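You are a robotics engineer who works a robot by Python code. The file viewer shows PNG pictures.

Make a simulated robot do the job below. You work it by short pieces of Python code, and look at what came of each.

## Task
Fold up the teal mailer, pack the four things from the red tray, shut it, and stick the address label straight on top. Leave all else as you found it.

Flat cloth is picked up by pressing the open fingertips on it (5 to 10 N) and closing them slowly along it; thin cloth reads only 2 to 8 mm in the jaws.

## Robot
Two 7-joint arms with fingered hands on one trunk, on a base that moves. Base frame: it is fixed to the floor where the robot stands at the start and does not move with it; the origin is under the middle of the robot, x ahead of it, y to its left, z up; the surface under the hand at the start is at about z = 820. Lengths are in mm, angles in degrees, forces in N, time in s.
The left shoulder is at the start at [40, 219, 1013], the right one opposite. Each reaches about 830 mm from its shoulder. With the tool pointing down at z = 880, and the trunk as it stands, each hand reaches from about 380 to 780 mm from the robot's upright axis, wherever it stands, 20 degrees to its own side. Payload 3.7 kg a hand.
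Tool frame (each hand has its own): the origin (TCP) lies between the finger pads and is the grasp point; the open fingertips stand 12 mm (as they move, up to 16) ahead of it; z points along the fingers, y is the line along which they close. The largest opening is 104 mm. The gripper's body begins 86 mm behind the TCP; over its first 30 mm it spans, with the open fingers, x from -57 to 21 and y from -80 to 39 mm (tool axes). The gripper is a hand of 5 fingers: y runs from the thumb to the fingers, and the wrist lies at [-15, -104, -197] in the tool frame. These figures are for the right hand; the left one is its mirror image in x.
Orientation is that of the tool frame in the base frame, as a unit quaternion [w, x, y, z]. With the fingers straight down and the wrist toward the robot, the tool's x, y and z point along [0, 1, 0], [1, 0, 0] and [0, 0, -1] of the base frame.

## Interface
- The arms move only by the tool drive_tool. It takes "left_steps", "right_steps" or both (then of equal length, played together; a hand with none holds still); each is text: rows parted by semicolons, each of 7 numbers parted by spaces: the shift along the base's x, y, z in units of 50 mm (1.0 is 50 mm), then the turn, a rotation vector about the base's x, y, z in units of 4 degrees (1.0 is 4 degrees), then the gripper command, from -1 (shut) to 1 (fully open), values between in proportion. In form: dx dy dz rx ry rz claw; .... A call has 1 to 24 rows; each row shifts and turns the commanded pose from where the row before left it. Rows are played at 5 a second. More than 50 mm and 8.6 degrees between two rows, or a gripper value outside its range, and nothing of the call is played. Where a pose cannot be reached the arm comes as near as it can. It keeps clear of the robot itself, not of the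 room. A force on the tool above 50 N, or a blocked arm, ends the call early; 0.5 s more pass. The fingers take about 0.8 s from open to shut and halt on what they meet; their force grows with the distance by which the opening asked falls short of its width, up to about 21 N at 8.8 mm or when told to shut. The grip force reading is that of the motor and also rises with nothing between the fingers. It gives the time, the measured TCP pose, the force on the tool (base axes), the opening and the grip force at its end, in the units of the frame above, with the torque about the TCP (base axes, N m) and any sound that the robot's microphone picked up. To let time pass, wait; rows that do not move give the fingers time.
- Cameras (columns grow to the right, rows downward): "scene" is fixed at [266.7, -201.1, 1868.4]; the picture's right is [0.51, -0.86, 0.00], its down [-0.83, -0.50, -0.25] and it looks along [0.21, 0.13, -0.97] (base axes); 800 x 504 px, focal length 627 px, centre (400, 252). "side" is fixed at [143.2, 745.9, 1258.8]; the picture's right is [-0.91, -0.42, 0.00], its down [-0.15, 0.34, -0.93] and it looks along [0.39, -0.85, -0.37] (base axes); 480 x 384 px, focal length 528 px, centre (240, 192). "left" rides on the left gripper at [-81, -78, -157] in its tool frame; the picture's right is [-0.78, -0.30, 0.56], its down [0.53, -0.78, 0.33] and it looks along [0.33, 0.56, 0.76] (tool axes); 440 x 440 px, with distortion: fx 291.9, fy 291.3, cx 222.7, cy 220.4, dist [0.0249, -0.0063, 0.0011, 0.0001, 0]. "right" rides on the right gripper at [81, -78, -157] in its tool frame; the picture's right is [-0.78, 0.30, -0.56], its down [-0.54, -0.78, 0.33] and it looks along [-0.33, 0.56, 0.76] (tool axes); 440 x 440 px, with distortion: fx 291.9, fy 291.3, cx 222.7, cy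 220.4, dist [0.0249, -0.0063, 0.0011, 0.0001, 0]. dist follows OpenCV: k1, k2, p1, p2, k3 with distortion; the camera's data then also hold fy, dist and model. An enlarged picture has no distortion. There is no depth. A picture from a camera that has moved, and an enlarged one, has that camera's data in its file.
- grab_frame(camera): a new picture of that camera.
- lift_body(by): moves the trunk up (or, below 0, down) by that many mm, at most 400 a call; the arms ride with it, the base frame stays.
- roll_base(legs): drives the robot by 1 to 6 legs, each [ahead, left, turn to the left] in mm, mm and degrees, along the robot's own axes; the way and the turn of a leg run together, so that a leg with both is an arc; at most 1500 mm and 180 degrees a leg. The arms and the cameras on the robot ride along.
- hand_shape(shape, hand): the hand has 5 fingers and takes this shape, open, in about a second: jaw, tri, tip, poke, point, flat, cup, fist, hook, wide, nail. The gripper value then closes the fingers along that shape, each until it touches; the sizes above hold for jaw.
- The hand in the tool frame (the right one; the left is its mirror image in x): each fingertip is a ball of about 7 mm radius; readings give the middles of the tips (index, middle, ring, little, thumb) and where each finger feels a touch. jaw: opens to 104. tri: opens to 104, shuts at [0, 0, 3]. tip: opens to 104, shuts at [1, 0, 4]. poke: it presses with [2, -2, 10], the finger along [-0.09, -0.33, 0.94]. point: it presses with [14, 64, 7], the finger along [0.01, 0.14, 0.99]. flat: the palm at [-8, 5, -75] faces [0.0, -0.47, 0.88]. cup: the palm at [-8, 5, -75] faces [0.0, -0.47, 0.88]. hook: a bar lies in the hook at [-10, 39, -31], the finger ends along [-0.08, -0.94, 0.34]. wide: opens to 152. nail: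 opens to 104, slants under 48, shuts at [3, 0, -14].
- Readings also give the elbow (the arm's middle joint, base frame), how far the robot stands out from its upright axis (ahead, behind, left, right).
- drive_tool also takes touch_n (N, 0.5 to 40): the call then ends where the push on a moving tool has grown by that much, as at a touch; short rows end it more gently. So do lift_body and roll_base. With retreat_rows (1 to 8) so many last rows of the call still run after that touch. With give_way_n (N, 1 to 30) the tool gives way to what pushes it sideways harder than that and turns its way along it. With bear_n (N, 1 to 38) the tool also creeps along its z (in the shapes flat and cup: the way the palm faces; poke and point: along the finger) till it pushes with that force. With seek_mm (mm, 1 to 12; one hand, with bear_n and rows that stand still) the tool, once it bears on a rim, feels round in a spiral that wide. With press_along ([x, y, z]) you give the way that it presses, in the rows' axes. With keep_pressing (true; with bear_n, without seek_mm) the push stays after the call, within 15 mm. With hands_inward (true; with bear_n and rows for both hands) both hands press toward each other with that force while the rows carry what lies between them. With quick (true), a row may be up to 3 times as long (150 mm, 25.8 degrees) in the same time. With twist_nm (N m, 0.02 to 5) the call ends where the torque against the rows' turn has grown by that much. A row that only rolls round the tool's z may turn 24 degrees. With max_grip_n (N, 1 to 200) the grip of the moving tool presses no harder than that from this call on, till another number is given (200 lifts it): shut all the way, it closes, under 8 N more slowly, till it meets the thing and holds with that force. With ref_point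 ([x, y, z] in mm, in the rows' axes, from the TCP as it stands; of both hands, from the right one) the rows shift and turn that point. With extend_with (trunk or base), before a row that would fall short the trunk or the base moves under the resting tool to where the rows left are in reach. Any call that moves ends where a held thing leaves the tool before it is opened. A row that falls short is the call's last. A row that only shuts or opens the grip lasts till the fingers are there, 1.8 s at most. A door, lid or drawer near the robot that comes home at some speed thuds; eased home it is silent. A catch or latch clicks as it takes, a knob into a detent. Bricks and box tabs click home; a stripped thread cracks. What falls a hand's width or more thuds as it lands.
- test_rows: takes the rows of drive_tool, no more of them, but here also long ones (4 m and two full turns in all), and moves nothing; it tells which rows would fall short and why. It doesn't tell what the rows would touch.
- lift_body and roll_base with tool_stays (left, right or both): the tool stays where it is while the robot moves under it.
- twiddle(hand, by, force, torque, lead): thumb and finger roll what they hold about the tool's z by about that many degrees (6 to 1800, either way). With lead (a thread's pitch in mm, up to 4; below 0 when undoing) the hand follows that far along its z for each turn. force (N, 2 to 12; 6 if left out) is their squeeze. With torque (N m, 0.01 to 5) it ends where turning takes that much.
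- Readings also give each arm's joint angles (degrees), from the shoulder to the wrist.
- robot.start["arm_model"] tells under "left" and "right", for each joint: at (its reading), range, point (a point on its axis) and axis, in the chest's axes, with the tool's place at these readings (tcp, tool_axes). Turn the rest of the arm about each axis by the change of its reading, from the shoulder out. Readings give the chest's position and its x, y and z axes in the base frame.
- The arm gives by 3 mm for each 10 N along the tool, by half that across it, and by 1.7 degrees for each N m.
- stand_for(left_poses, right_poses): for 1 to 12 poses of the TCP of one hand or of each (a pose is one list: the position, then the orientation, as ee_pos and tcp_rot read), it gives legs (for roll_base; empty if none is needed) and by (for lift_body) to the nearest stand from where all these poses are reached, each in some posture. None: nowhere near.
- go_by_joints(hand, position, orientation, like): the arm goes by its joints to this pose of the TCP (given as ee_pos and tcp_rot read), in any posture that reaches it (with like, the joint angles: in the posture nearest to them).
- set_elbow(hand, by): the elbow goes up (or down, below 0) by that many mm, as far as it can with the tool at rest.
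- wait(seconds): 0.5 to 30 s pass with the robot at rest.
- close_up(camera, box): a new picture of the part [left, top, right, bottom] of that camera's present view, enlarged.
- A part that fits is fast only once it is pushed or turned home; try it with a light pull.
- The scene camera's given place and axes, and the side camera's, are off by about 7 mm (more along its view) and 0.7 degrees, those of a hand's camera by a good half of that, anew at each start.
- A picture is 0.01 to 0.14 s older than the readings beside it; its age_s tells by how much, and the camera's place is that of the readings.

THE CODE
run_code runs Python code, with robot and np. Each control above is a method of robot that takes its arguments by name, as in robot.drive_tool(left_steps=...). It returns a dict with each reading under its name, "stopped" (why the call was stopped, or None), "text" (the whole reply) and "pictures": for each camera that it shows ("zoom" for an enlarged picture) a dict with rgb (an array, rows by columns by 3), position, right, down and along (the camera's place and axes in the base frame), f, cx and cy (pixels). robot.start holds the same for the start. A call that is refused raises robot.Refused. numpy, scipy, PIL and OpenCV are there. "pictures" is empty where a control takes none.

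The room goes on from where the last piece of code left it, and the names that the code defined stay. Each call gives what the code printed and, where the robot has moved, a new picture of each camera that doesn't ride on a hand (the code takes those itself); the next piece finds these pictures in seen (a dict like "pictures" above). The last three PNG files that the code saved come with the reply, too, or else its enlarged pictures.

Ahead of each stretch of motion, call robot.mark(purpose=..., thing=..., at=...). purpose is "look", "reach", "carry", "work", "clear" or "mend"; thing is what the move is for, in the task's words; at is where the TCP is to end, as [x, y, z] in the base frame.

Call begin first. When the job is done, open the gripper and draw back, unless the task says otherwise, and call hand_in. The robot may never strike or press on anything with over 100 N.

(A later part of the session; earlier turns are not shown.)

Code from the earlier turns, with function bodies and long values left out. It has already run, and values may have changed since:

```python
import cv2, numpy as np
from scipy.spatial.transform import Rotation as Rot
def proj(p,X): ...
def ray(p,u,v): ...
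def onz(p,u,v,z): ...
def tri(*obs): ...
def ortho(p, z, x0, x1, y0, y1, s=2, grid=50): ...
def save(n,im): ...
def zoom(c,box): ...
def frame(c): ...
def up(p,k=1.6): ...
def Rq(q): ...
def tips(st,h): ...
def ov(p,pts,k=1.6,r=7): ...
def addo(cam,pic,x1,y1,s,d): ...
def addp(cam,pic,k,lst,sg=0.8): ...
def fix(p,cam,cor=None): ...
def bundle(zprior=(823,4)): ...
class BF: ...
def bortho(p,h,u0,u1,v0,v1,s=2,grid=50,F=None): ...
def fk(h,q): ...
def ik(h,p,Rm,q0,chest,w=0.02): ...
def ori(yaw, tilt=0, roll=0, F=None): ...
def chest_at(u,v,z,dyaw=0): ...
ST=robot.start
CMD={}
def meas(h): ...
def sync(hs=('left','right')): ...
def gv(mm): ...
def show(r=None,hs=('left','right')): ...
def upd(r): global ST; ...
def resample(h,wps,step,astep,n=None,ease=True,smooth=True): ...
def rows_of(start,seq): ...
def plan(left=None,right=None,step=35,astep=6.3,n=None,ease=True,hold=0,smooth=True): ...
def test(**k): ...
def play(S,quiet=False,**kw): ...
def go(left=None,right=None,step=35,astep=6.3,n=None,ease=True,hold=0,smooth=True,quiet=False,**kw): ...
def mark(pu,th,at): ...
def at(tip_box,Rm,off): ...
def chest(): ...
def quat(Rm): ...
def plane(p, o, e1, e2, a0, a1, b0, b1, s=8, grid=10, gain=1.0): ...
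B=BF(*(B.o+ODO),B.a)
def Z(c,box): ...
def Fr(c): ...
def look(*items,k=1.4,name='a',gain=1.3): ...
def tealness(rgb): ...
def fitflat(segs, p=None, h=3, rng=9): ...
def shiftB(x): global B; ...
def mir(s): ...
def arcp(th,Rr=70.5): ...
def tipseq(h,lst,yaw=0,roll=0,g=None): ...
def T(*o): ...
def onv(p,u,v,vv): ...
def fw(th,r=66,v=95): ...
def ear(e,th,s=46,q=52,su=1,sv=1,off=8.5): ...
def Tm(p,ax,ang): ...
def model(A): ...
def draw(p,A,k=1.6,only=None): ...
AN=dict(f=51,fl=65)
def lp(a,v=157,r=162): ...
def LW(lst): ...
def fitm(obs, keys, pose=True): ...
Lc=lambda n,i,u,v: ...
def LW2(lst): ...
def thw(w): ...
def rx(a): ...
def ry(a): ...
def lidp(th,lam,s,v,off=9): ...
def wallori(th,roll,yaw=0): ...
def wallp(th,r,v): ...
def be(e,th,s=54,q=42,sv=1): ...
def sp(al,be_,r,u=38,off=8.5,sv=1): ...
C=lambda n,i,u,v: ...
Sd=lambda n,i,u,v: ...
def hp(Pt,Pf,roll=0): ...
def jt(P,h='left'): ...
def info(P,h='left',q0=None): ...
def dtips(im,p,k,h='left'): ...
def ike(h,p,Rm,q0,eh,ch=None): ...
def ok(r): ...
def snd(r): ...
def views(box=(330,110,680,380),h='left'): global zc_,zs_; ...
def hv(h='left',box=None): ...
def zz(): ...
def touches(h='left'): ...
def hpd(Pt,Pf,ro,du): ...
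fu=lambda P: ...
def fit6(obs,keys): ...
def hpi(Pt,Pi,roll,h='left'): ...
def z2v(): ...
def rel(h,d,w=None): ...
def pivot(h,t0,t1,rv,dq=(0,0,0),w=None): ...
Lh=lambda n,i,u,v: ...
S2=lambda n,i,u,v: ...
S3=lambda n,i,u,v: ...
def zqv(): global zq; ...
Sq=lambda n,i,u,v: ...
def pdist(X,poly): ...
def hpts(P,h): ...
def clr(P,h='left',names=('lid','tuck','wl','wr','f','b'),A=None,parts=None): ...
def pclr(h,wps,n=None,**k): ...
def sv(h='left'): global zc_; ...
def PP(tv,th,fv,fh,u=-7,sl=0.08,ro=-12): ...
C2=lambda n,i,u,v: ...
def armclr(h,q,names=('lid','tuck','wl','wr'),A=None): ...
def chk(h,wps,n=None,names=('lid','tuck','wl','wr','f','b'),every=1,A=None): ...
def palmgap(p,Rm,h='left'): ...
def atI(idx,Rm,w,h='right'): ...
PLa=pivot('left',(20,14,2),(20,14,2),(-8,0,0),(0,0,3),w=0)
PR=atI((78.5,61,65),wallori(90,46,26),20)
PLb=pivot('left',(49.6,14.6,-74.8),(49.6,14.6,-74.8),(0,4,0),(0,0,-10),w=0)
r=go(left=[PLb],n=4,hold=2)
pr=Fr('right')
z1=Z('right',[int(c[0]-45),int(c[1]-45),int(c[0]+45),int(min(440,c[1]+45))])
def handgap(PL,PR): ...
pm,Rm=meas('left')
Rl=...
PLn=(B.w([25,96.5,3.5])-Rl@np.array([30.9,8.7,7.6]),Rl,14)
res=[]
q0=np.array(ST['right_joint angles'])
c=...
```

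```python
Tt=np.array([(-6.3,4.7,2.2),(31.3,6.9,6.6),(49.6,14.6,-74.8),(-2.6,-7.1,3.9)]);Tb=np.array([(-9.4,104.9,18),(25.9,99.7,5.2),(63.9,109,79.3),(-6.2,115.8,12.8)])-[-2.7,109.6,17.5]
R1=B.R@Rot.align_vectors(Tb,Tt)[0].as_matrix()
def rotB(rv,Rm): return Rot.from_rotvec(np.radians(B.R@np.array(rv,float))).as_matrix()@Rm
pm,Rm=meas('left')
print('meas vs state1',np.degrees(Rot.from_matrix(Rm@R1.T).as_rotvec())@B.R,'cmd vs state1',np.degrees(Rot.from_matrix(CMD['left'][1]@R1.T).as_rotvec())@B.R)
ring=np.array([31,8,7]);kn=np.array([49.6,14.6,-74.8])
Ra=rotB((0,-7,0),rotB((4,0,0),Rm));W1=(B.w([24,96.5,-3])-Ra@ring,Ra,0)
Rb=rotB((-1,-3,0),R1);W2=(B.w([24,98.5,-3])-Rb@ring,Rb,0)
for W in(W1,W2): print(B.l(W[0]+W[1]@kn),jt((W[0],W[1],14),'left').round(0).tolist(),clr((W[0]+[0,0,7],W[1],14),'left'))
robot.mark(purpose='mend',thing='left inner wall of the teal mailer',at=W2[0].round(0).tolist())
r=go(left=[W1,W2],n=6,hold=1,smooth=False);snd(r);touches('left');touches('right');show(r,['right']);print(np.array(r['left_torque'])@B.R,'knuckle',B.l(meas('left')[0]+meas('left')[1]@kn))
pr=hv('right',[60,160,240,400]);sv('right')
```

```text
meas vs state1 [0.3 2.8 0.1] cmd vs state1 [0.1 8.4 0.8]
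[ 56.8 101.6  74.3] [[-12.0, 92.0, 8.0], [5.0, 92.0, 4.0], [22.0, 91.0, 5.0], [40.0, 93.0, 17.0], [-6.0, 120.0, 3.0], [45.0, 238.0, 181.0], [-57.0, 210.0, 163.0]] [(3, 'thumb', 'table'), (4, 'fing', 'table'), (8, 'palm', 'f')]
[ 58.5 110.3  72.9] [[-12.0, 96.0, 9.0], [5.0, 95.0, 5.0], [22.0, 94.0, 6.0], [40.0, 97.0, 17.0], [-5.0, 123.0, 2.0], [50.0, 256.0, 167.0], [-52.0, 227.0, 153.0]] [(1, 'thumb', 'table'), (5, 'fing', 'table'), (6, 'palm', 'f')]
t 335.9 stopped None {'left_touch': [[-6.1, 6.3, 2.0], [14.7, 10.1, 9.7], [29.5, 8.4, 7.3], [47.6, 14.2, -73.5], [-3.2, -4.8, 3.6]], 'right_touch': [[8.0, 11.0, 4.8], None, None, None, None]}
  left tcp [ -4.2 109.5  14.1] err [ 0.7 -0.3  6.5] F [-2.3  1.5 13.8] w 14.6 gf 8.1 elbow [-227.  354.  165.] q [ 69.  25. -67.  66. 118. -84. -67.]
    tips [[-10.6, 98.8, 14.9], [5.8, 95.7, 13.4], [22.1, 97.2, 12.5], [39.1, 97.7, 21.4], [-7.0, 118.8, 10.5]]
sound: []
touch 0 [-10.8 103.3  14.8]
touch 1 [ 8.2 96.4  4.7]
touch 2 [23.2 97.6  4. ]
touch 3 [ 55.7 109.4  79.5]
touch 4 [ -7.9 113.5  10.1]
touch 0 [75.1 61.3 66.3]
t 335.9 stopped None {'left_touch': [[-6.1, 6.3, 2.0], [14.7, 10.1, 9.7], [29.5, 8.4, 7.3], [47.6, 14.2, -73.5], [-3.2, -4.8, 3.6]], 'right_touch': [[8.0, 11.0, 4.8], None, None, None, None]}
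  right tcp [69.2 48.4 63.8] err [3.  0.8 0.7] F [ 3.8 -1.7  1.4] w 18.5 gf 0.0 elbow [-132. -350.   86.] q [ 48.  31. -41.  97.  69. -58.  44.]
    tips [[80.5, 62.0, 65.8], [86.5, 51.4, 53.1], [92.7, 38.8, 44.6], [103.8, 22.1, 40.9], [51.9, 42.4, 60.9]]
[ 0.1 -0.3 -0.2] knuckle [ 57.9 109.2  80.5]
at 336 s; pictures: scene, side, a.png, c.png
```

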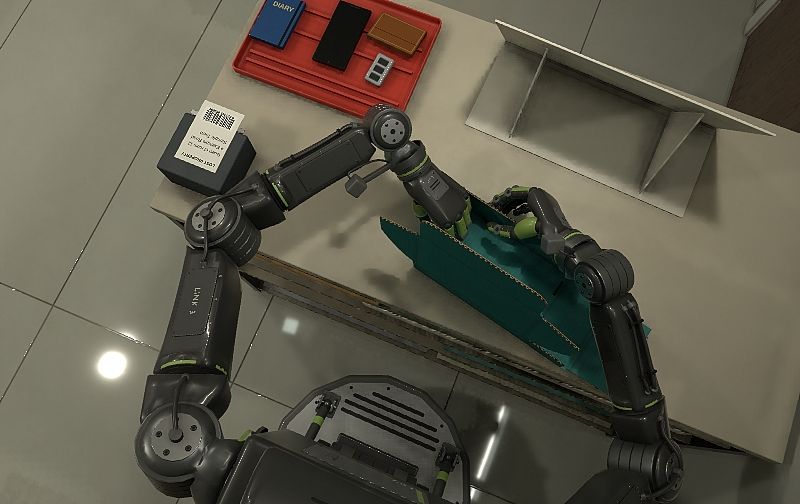

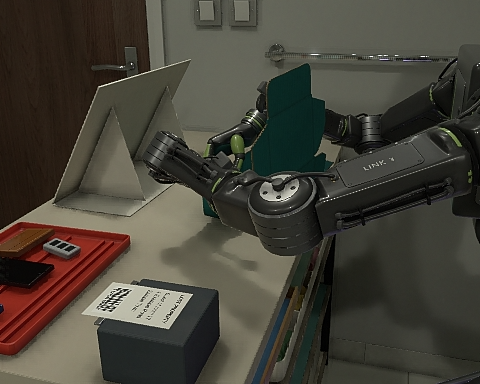

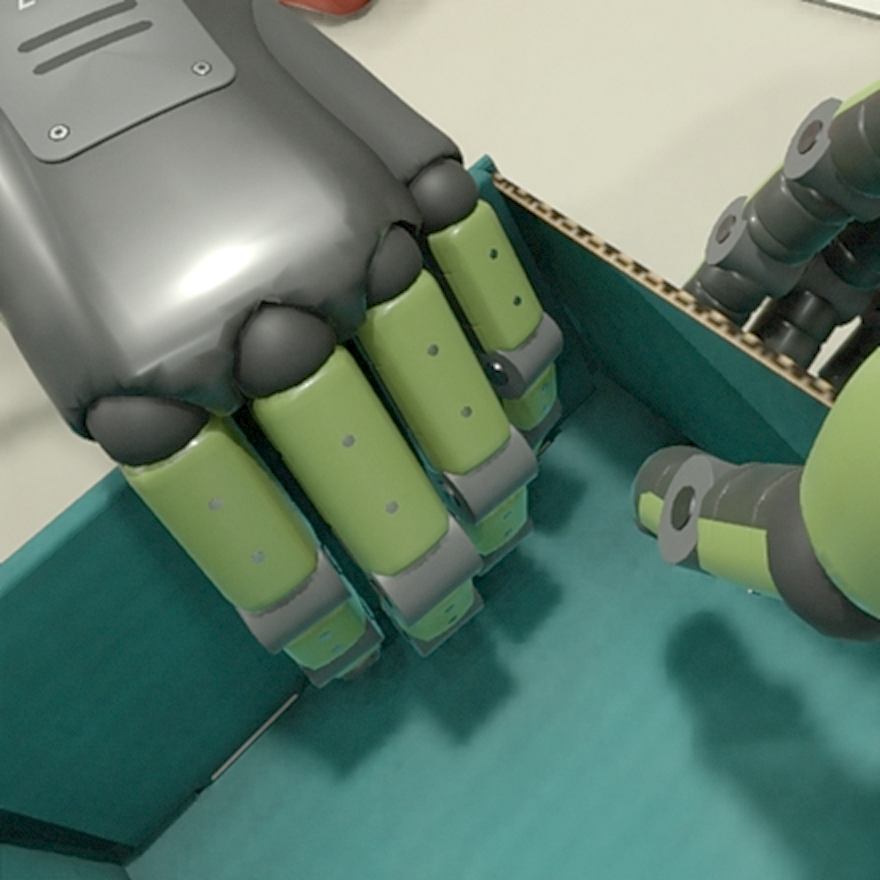

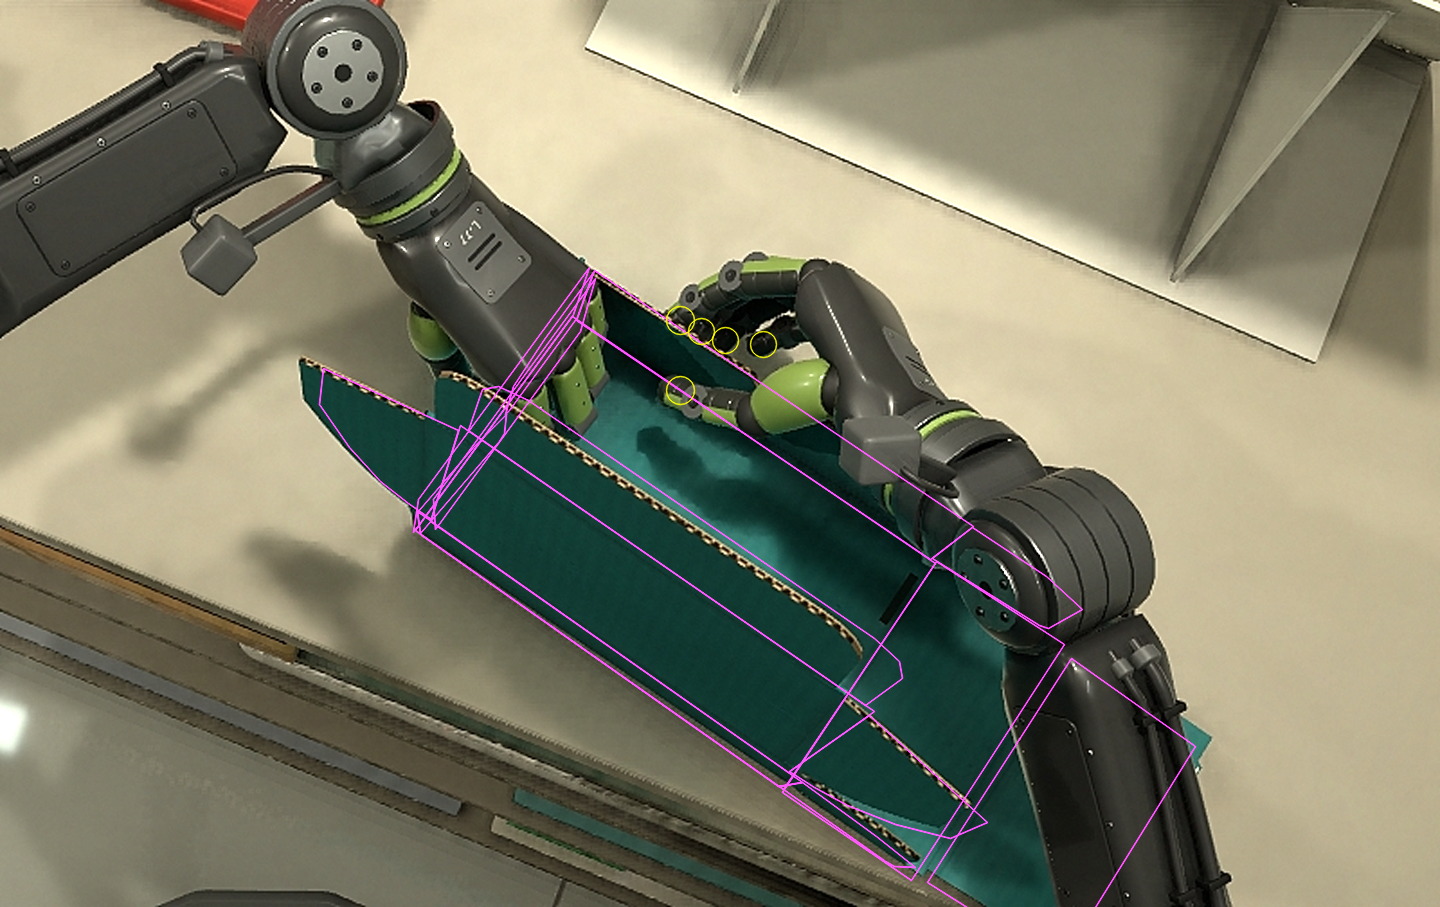

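```python
Rc=rotB((0,7.5,0),R1);W3=(B.w([-12.5,109.5,1]),Rc,0)
robot.mark(purpose='work',thing='left inner wall of the teal mailer',at=W3[0].round(0).tolist())
r=go(left=[W3],n=5,hold=2);snd(r);touches('left');touches('right');show(r,['right']);print(np.array(r['left_torque'])@B.R,'knuckle',B.l(meas('left')[0]+meas('left')[1]@kn));print(r['text'][-300:])
pr=Fr('right');c=proj(pr,B.w([[-38,106,3]]))[0];z1=Z('right',[int(c[0]-45),int(c[1]-45),int(c[0]+45),int(min(440,c[1]+45))]);save('a',np.clip(255*(up(z1,2)/255.)**.5*1.4,0,255));sv('right')
```

```text
t 337.4 stopped None {'left_mean force': [-5.31, 3.64, 31.95], 'left_touch': [[-5.8, 5.1, 1.8], None, [31.0, 9.6, 6.6], [48.6, 14.9, -74.9], [1.0, -5.6, 3.5]], 'right_mean force': [4.83, -3.34, -0.81], 'right_touch': [[8.4, 12.8, 5.2], None, None, None, None]}
  left tcp [ -6.4 107.3  17.5] err [ 6.1 -2.2 16.5] F [-6.2  2.6 30.7] w 13.0 gf 8.4 elbow [-216.  341.  165.] q [ 70.  22. -67.  60. 119. -88. -65.]
    tips [[-12.3, 96.2, 18.7], [3.7, 94.5, 16.2], [19.7, 95.2, 13.4], [38.4, 95.9, 19.7], [-6.1, 117.4, 12.8]]
sound: []
touch 0 [-12.5 102.3  18.5]
touch 2 [21.6 94.5  5.4]
touch 3 [ 60.6 106.7  78.3]
touch 4 [ -6.4 111.8  12.6]
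touch 0 [73.3 61.4 65.4]
t 337.4 stopped None {'left_mean force': [-5.31, 3.64, 31.95], 'left_touch': [[-5.8, 5.1, 1.8], None, [31.0, 9.6, 6.6], [48.6, 14.9, -74.9], [1.0, -5.6, 3.5]], 'right_mean force': [4.83, -3.34, -0.81], 'right_touch': [[8.4, 12.8, 5.2], None, None, None, None]}
  right tcp [65.9 47.2 62.9] err [-0.3 -0.3 -0.2] F [ 5.  -2.8 -0.7] w 19.0 gf 0.1 elbow [-132. -350.   86.] q [ 48.  31. -41.  97.  69. -58.  44.]
    tips [[78.9, 61.4, 64.6], [83.2, 50.3, 52.2], [89.4, 37.5, 43.7], [100.5, 20.8, 40.1], [48.6, 41.3, 60.0]]
[ 0.1 -2.8  0. ] knuckle [ 61.5 106.9  77.9]
he tool's z of: [30.0, -210.0]
trunk travel left (down, up): [-318.0, 153.0]
robot x, y, heading: [75.0, -231.4, 7.4]
stands out: [635.0, 392.0, 398.0, 452.0]
chest position: [73.7, -231.5, 1080.4]
chest axes: [[0.9915, 0.13, 0.0012], [-0.13, 0.9915, 0.0004], [-0.0011, -0.0006, 1.0]]
stops so far: 1
at 337 s; pictures: scene, side, a.png, c.png
```

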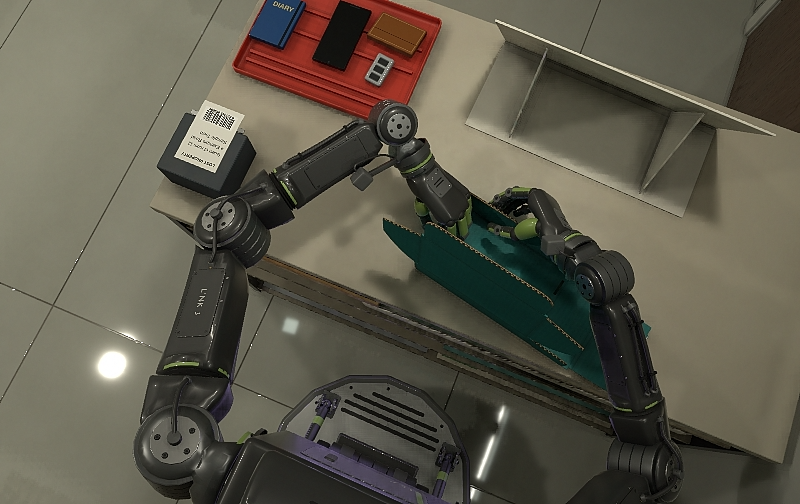

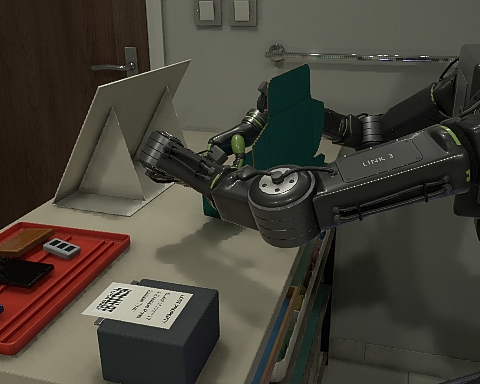

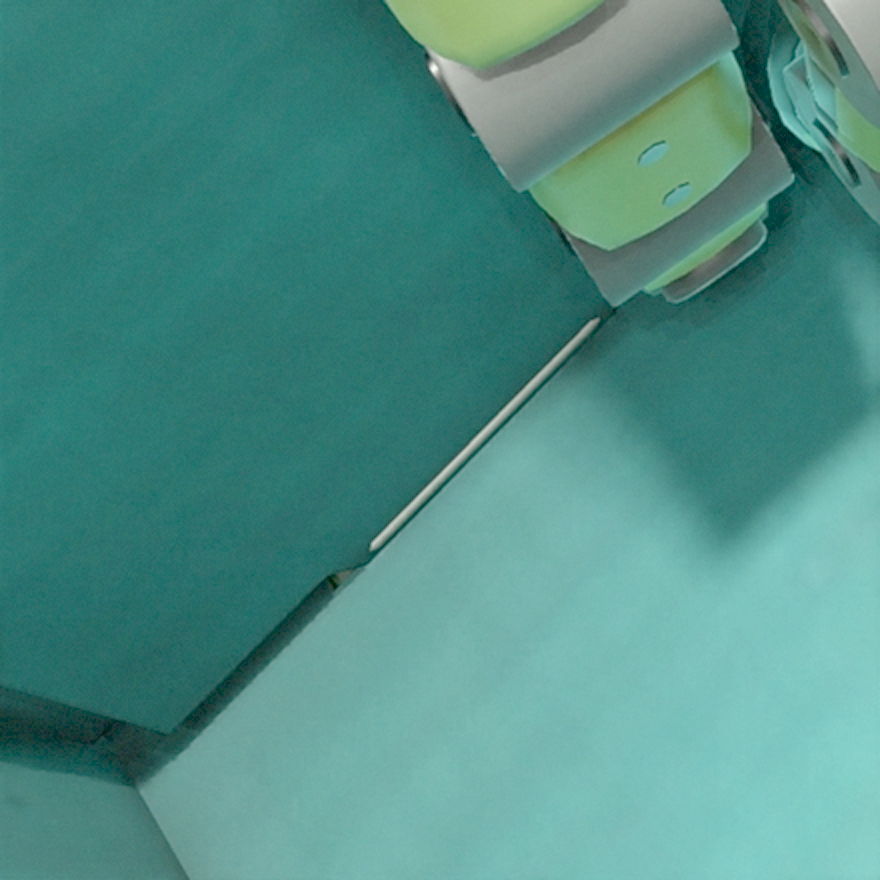

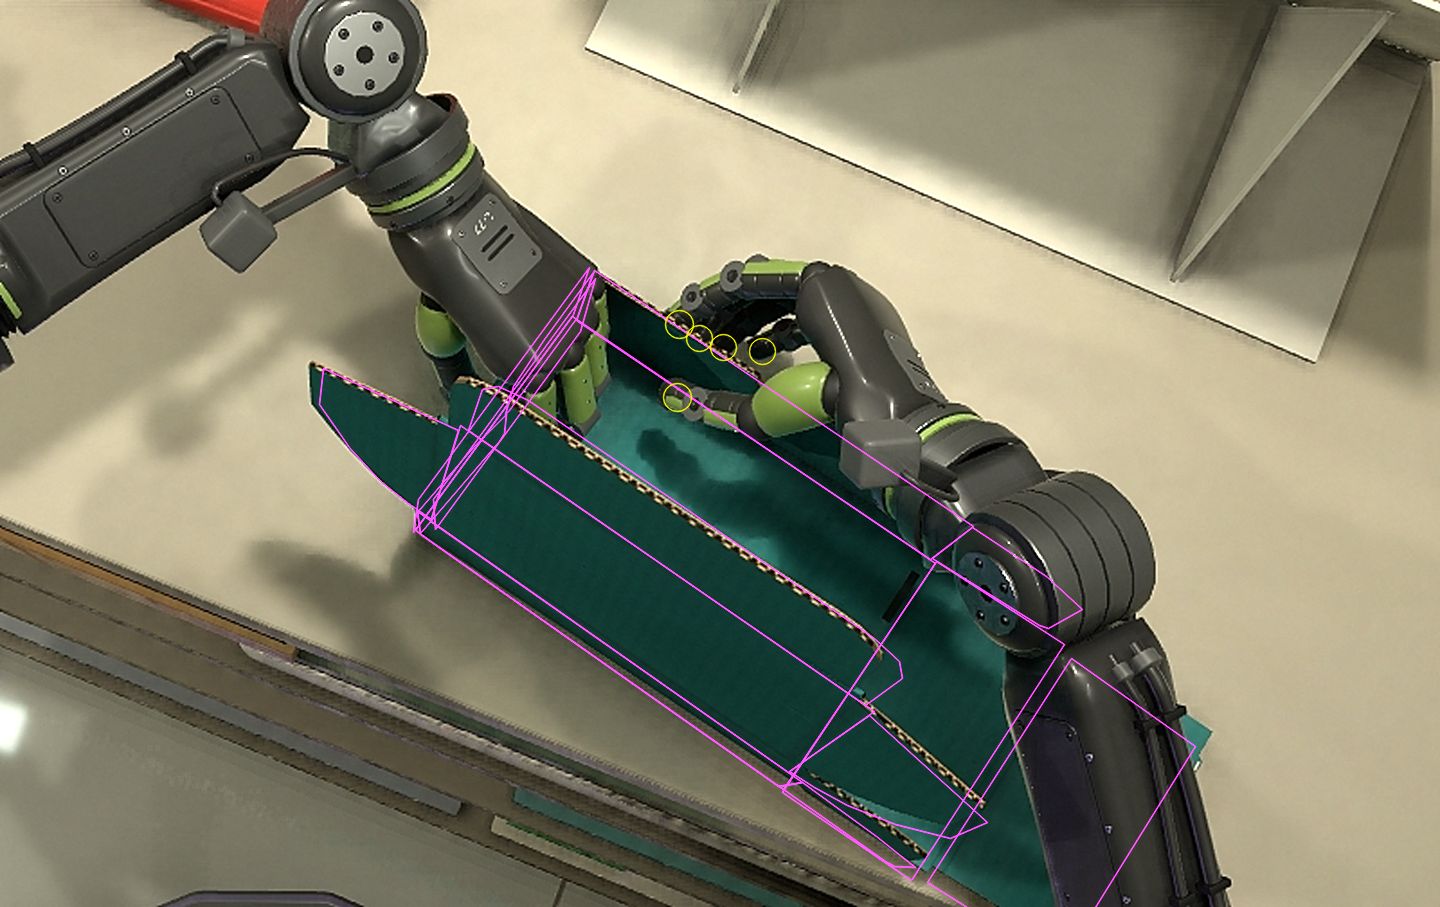

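```python
pr=Fr('right')
c=proj(pr,B.w([[-52,105,3]]))[0];print(c)
z1=Z('right',[int(c[0]-37),int(c[1]-37),int(c[0]+37),int(min(440,c[1]+37))])
im=np.clip(255*(up(z1,6)/255.)**.5*1.5,0,255)
X=B.w([[-52,105,3],[-51,105,3],[-52,106,3],[-52,105,4]]);pp=proj(z1,X)*6;print(pp[0],(pp[1:]-pp[0]).round(1), B.l(z1['position']))
save('a',im[900:1800,700:1800])
c=proj(pr,B.w([[50,105,3]]))[0];print(c)
z2=Z('right',[int(c[0]-37),int(c[1]-37),int(c[0]+37),int(min(440,c[1]+37))]);save('b',np.clip(255*(up(z2,2.4)/255.)**.45*1.6,0,255))
pl=Fr('left');c=proj(pl,B.w([[-72,110,76]]))[0];z3=Z('left',[int(c[0]-40),int(c[1]-37),int(c[0]+34),int(min(440,c[1]+37))]);save('c',np.clip(255*(up(z3,2)/255.)**.6*1.3,0,255))
```

```text
[ 80.7 378.2]
[1343.4 1330.5] [[ 39.1 -39. ]
 [-21.7 -34. ]
 [-25.6  -9.4]] [ 17.8 -38.  232.1]
[177.7 281.3]
at 337 s; pictures: a.png, b.png, c.png
```

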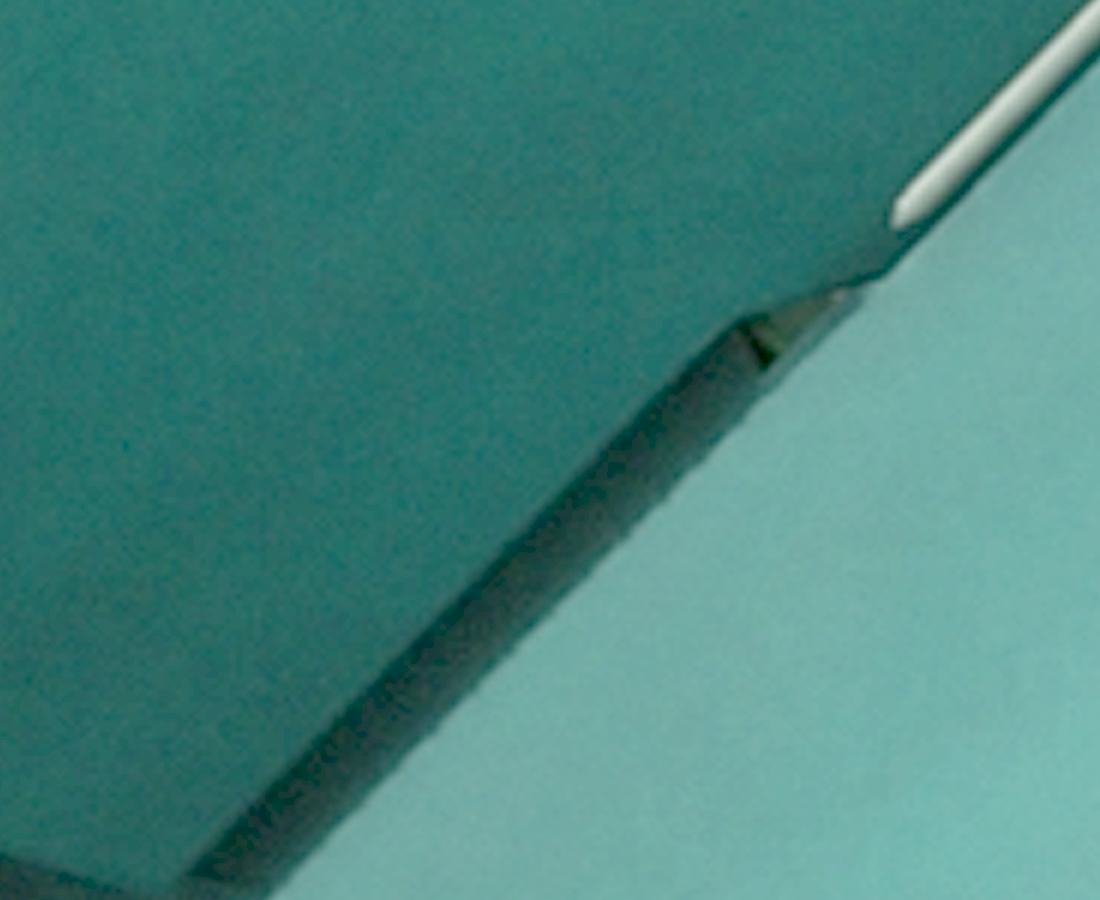

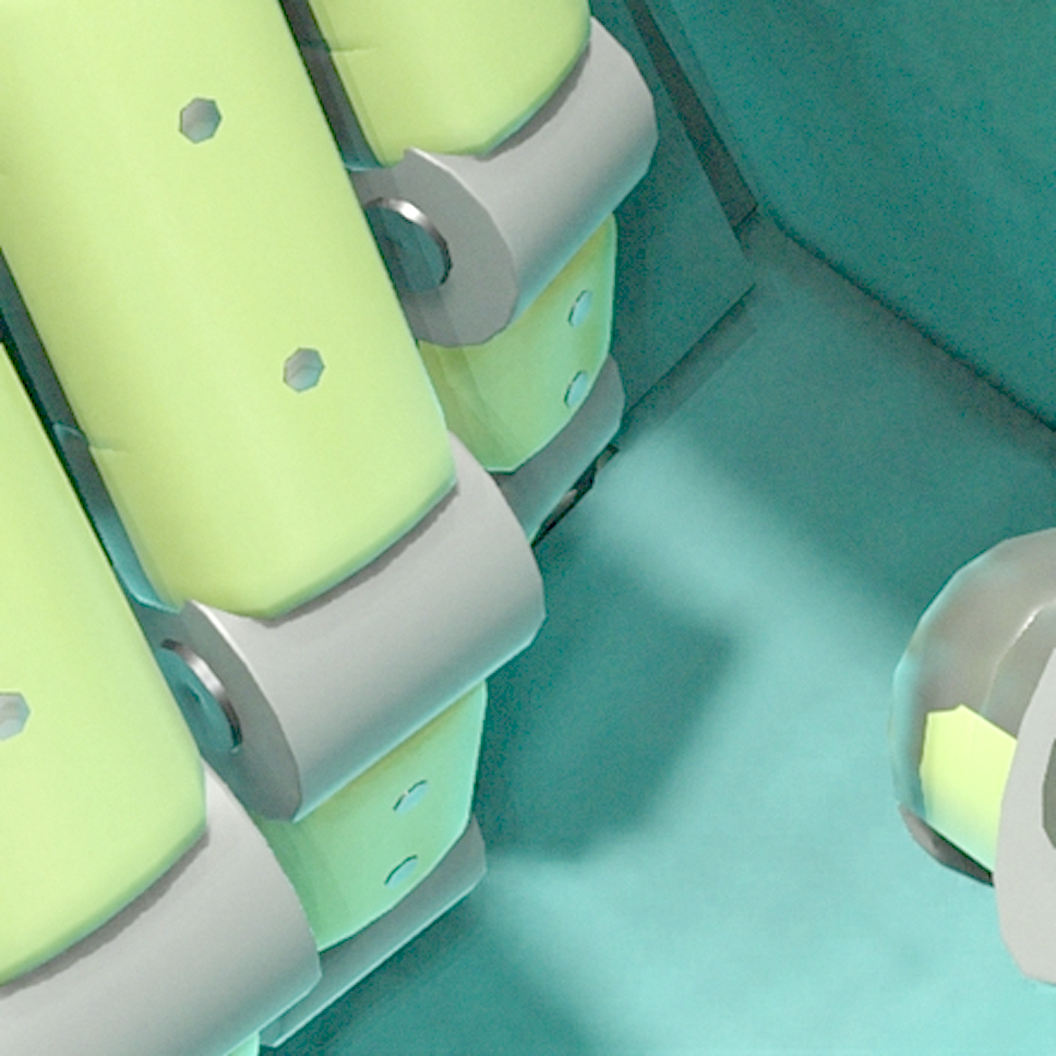

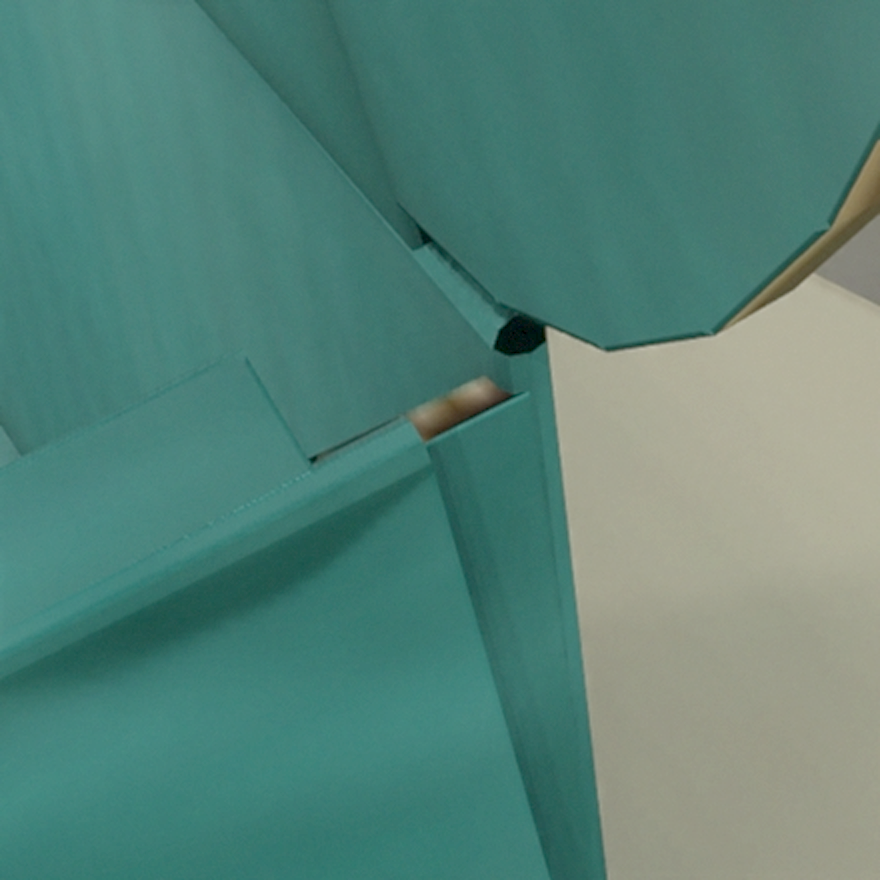

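```python
def tabv(name='a',u=-52,h='right',sv_=1):
    pr=Fr(h);c=proj(pr,B.w([[u,105*sv_,3]]))[0]
    x0=int(np.clip(c[0]-37,0,366));y0=int(np.clip(c[1]-37,0,366))
    z1=Z(h,[x0,y0,x0+74,y0+74]);im=np.clip(255*(up(z1,4)/255.)**.5*1.5,0,255)
    pp=proj(z1,B.w([[u,105*sv_,3],[u+1,105*sv_,3],[u,106*sv_,3],[u,105*sv_,4]]))*4;print((pp[1:]-pp[0]).round(1).tolist())
    a,b=[int(np.clip(x-500,0,760)) for x in pp[0]];save(name,im[b:b+1000,a:a+1000])
Rd=rotB((0,0.5,0),R1);W4=(B.w([-6,107.5,15]),Rd,0)
r=ok(go(left=[W4],n=3,quiet=True))
r=go(left=[W4],n=3,max_grip_n=200);snd(r);touches('left');print(np.array(r['left_torque'])@B.R)
tabv()
```

```text
t 339.5 stopped None {'left_mean force': [-3.54, 2.43, 4.38], 'left_touch': [[-5.5, 5.7, 3.0], [10.1, 5.8, 2.0], [26.9, 4.4, -0.9], [47.9, 13.8, -74.4], [-1.3, -3.4, 2.0]], 'right_mean force': [3.72, -2.9, 0.82], 'right_touch': [[7.2, 13.2, 5.8], None, None, None, None]}
  left tcp [ -5.5 106.6  17.5] err [ 0.5 -0.9  2.5] F [-3.2  2.   4.4] w 8.2 gf 20.8 elbow [-221.  348.  164.] q [ 70.  23. -67.  64. 118. -86. -64.]
    tips [[-12.0, 97.1, 18.0], [4.9, 95.8, 13.9], [20.9, 96.3, 13.8], [39.4, 97.0, 22.0], [-6.5, 114.9, 14.2]]
sound: []
touch 0 [-11.6 100.7  17.2]
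touch 1 [ 3.8 99.8 14.6]
touch 2 [ 20.8 100.8  13.2]
touch 3 [ 58.7 106.5  80. ]
touch 4 [ -7.2 109.5  15.1]
[ 0.  -0.6 -0.1]
[[26.4, -26.2], [-14.4, -22.9], [-17.3, -6.2]]
at 339 s; pictures: scene, side, a.png
```

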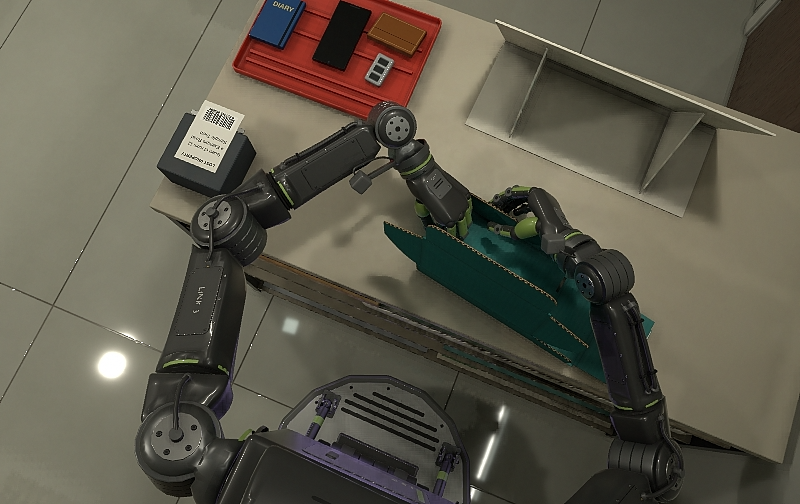

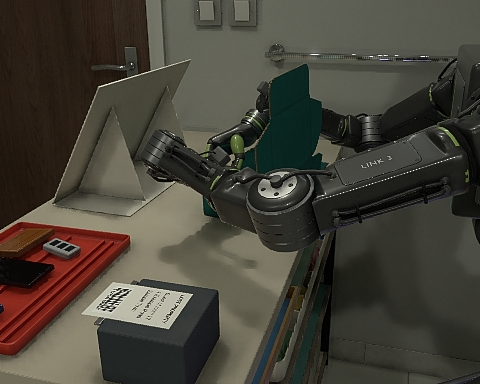

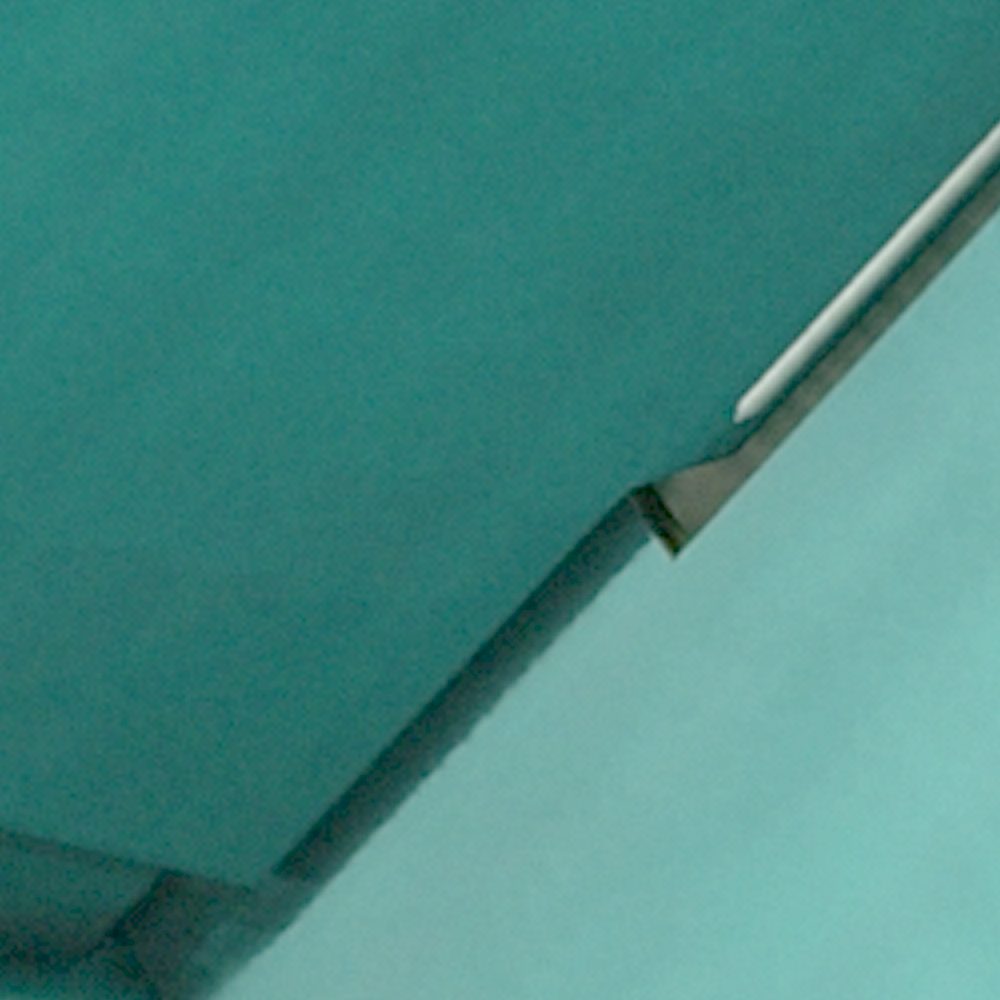

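```python
W5=(B.w([-12,108,1]),rotB((0,8,0),R1),0)
r=go(left=[W5],n=5,hold=2);snd(r);touches('left');print(np.array(r['left_torque'])@B.R);print(r['text'][-200:])
tabv()
```

```text
t 341.4 stopped None {'left_mean force': [-2.13, 2.84, 32.5], 'left_touch': [[-7.5, 6.0, 3.5], [10.4, 5.3, 1.3], [28.9, 4.7, 2.0], [47.8, 13.8, -75.4], [-0.8, -3.8, 2.2]], 'right_mean force': [5.64, -2.07, -0.65], 'right_touch': [[6.8, 14.4, 6.4], None, None, None, None]}
  left tcp [ -5.2 106.3  18.4] err [ 6.8 -1.7 17.4] F [-4.6  2.8 32.7] w 8.2 gf 21.2 elbow [-217.  339.  166.] q [ 70.  22. -67.  60. 119. -88. -64.]
    tips [[-12.4, 95.0, 19.7], [4.0, 95.8, 16.3], [21.0, 96.0, 13.8], [38.7, 97.2, 21.2], [-6.4, 114.6, 15.1]]
sound: []
touch 0 [-13.4 100.1  18.5]
touch 1 [  4.4 100.2  15.7]
touch 2 [22.  99.4 10. ]
touch 3 [ 61.3 107.1  79.5]
touch 4 [ -6.6 109.5  15.7]
[ 0.3 -3.  -0.1]
5.1, -231.4, 7.4]
stands out: [637.0, 392.0, 395.0, 452.0]
chest position: [75.2, -231.2, 1078.5]
chest axes: [[0.9915, 0.13, 0.0006], [-0.13, 0.9915, 0.0004], [-0.0005, -0.0005, 1.0]]
stops so far: 1
[[26.1, -26.0], [-14.4, -22.7], [-17.1, -6.2]]
at 341 s; pictures: scene, side, a.png
```

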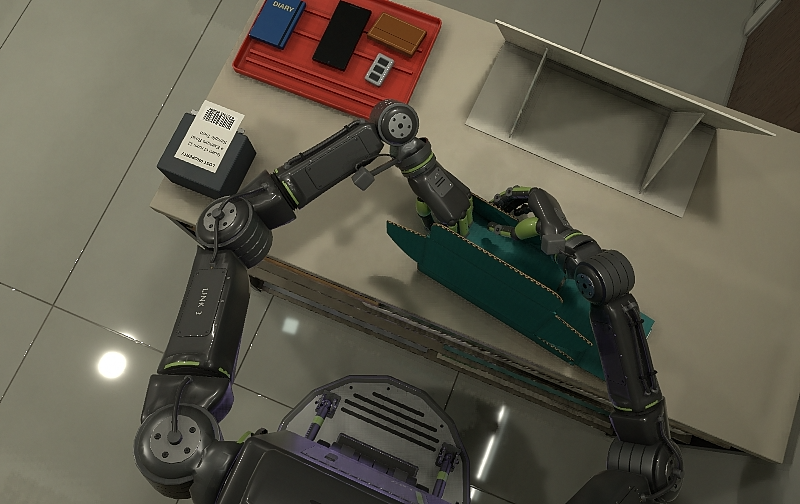

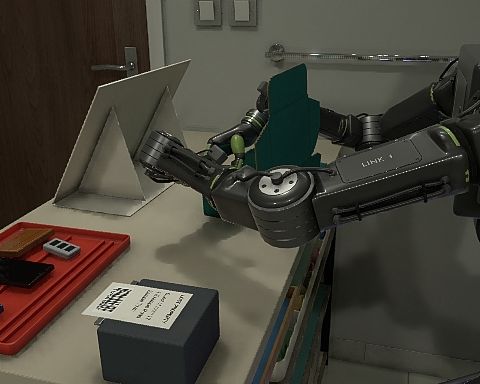

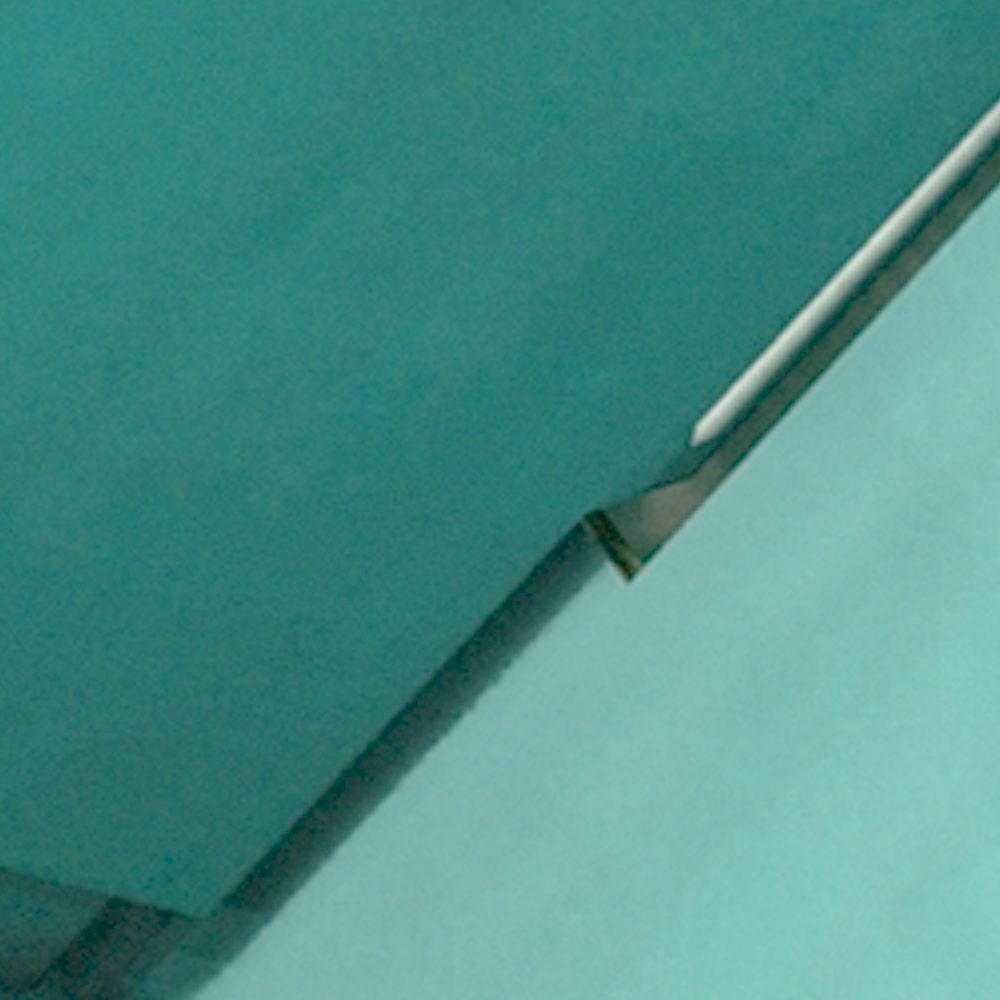

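```python
W6=(B.w([-13.5,108,-3]),rotB((0,10,0),R1),0)
r=go(left=[W6],n=3,hold=3,max_grip_n=13);snd(r);touches('left');print(np.array(r['left_torque'])@B.R);print(r['text'][-200:])
tabv()
```

```text
t 343.0 stopped None {'left_mean force': [-5.48, 3.69, 40.18], 'left_touch': [[-6.5, 6.6, 1.6], [9.0, 3.7, 1.2], [28.5, 3.9, 1.4], [48.9, 13.9, -74.9], [-0.2, -5.3, 3.3]], 'right_mean force': [8.15, -1.39, -1.94], 'right_touch': [[7.3, 14.6, 4.6], None, None, None, None]}
  left tcp [ -6.6 104.8  19.4] err [ 6.9 -3.2 22.4] F [-6.   4.4 40.2] w 9.8 gf 13.0 elbow [-216.  339.  162.] q [ 70.  21. -67.  60. 119. -88. -65.]
    tips [[-13.0, 95.0, 20.1], [3.7, 94.5, 16.9], [20.8, 93.9, 14.4], [38.4, 94.5, 22.5], [-6.9, 113.8, 14.7]]
sound: []
touch 0 [-13.3  98.5  21.2]
touch 1 [  1.7 100.4  16.7]
touch 2 [20.4 98.9 11.2]
touch 3 [ 61.3 105.1  79.2]
touch 4 [ -7.7 109.3  15.1]
[ 0.3 -3.6 -0.1]
5.1, -231.4, 7.4]
stands out: [637.0, 392.0, 394.0, 452.0]
chest position: [73.2, -231.3, 1079.9]
chest axes: [[0.9915, 0.13, 0.0016], [-0.13, 0.9915, 0.0002], [-0.0016, -0.0004, 1.0]]
stops so far: 1
[[26.4, -26.3], [-14.5, -22.9], [-17.3, -6.2]]
at 343 s; pictures: scene, side, a.png
```

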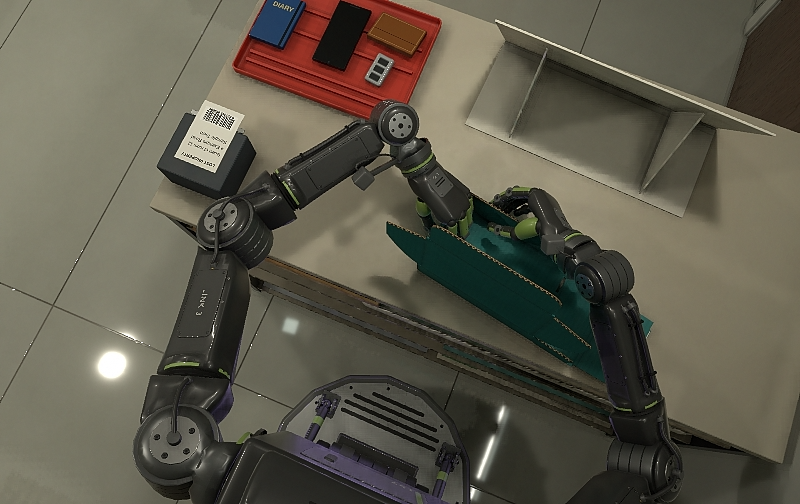

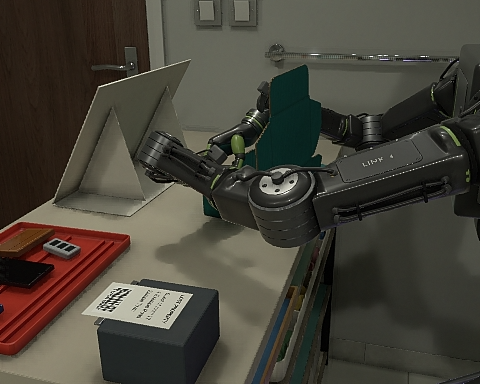

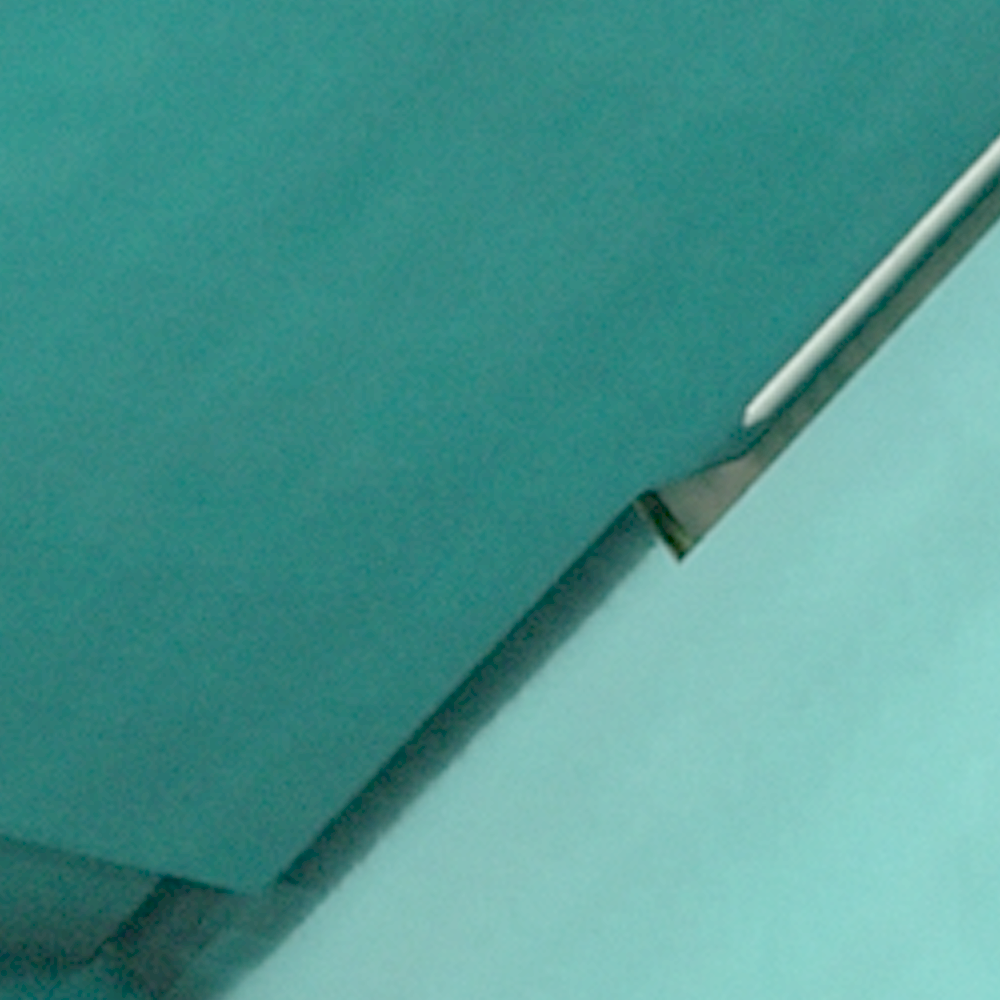

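```python
sv('right')
zc2=Z('scene',[480,250,660,370]);save('b',np.clip(draw(zc2,AN,1.8)*1.6,0,255))
print([ (j['range']) for j in robot.start['arm_model']['right']['joints']] if 'joints' in robot.start['arm_model']['right'] else robot.start['arm_model']['right'])
```

```text
{'at': [110.75, 37.97, -74.24, 111.1, 79.97, -99.71, 70.58], 'range': [[-66.0, 170.0], [-23.0, 147.0], [-147.0, 147.0], [2.0, 144.0], [-164.0, 164.0], [-115.0, 115.0], [-172.0, 172.0]], 'point': [[39.2, -151.1, 0.5], [39.2, -219.7, 0.5], [109.4, -278.2, 27.1], [282.1, -399.7, 98.5], [314.3, -318.6, 138.2], [346.4, -133.7, 204.5], [379.5, -133.7, 160.6]], 'axis': [[0.0, -1.0, -0.0005], [0.355, 0.0005, -0.9349], [0.737, -0.6154, 0.2795], [-0.4979, -0.2146, 0.8403], [0.1612, 0.9291, 0.3327], [0.7524, -0.3338, 0.5678], [0.6023, -0.0001, -0.7983]], 'slides': [False, False, False, False, False, False, False], 'tcp': [451.0, -118.6, 7.3], 'tool_axes': [[0.0012, 1.0, 0.0008], [1.0, -0.0012, 0.0006], [0.0006, 0.0008, -1.0]]}
at 343 s; pictures: c.png, b.png
```

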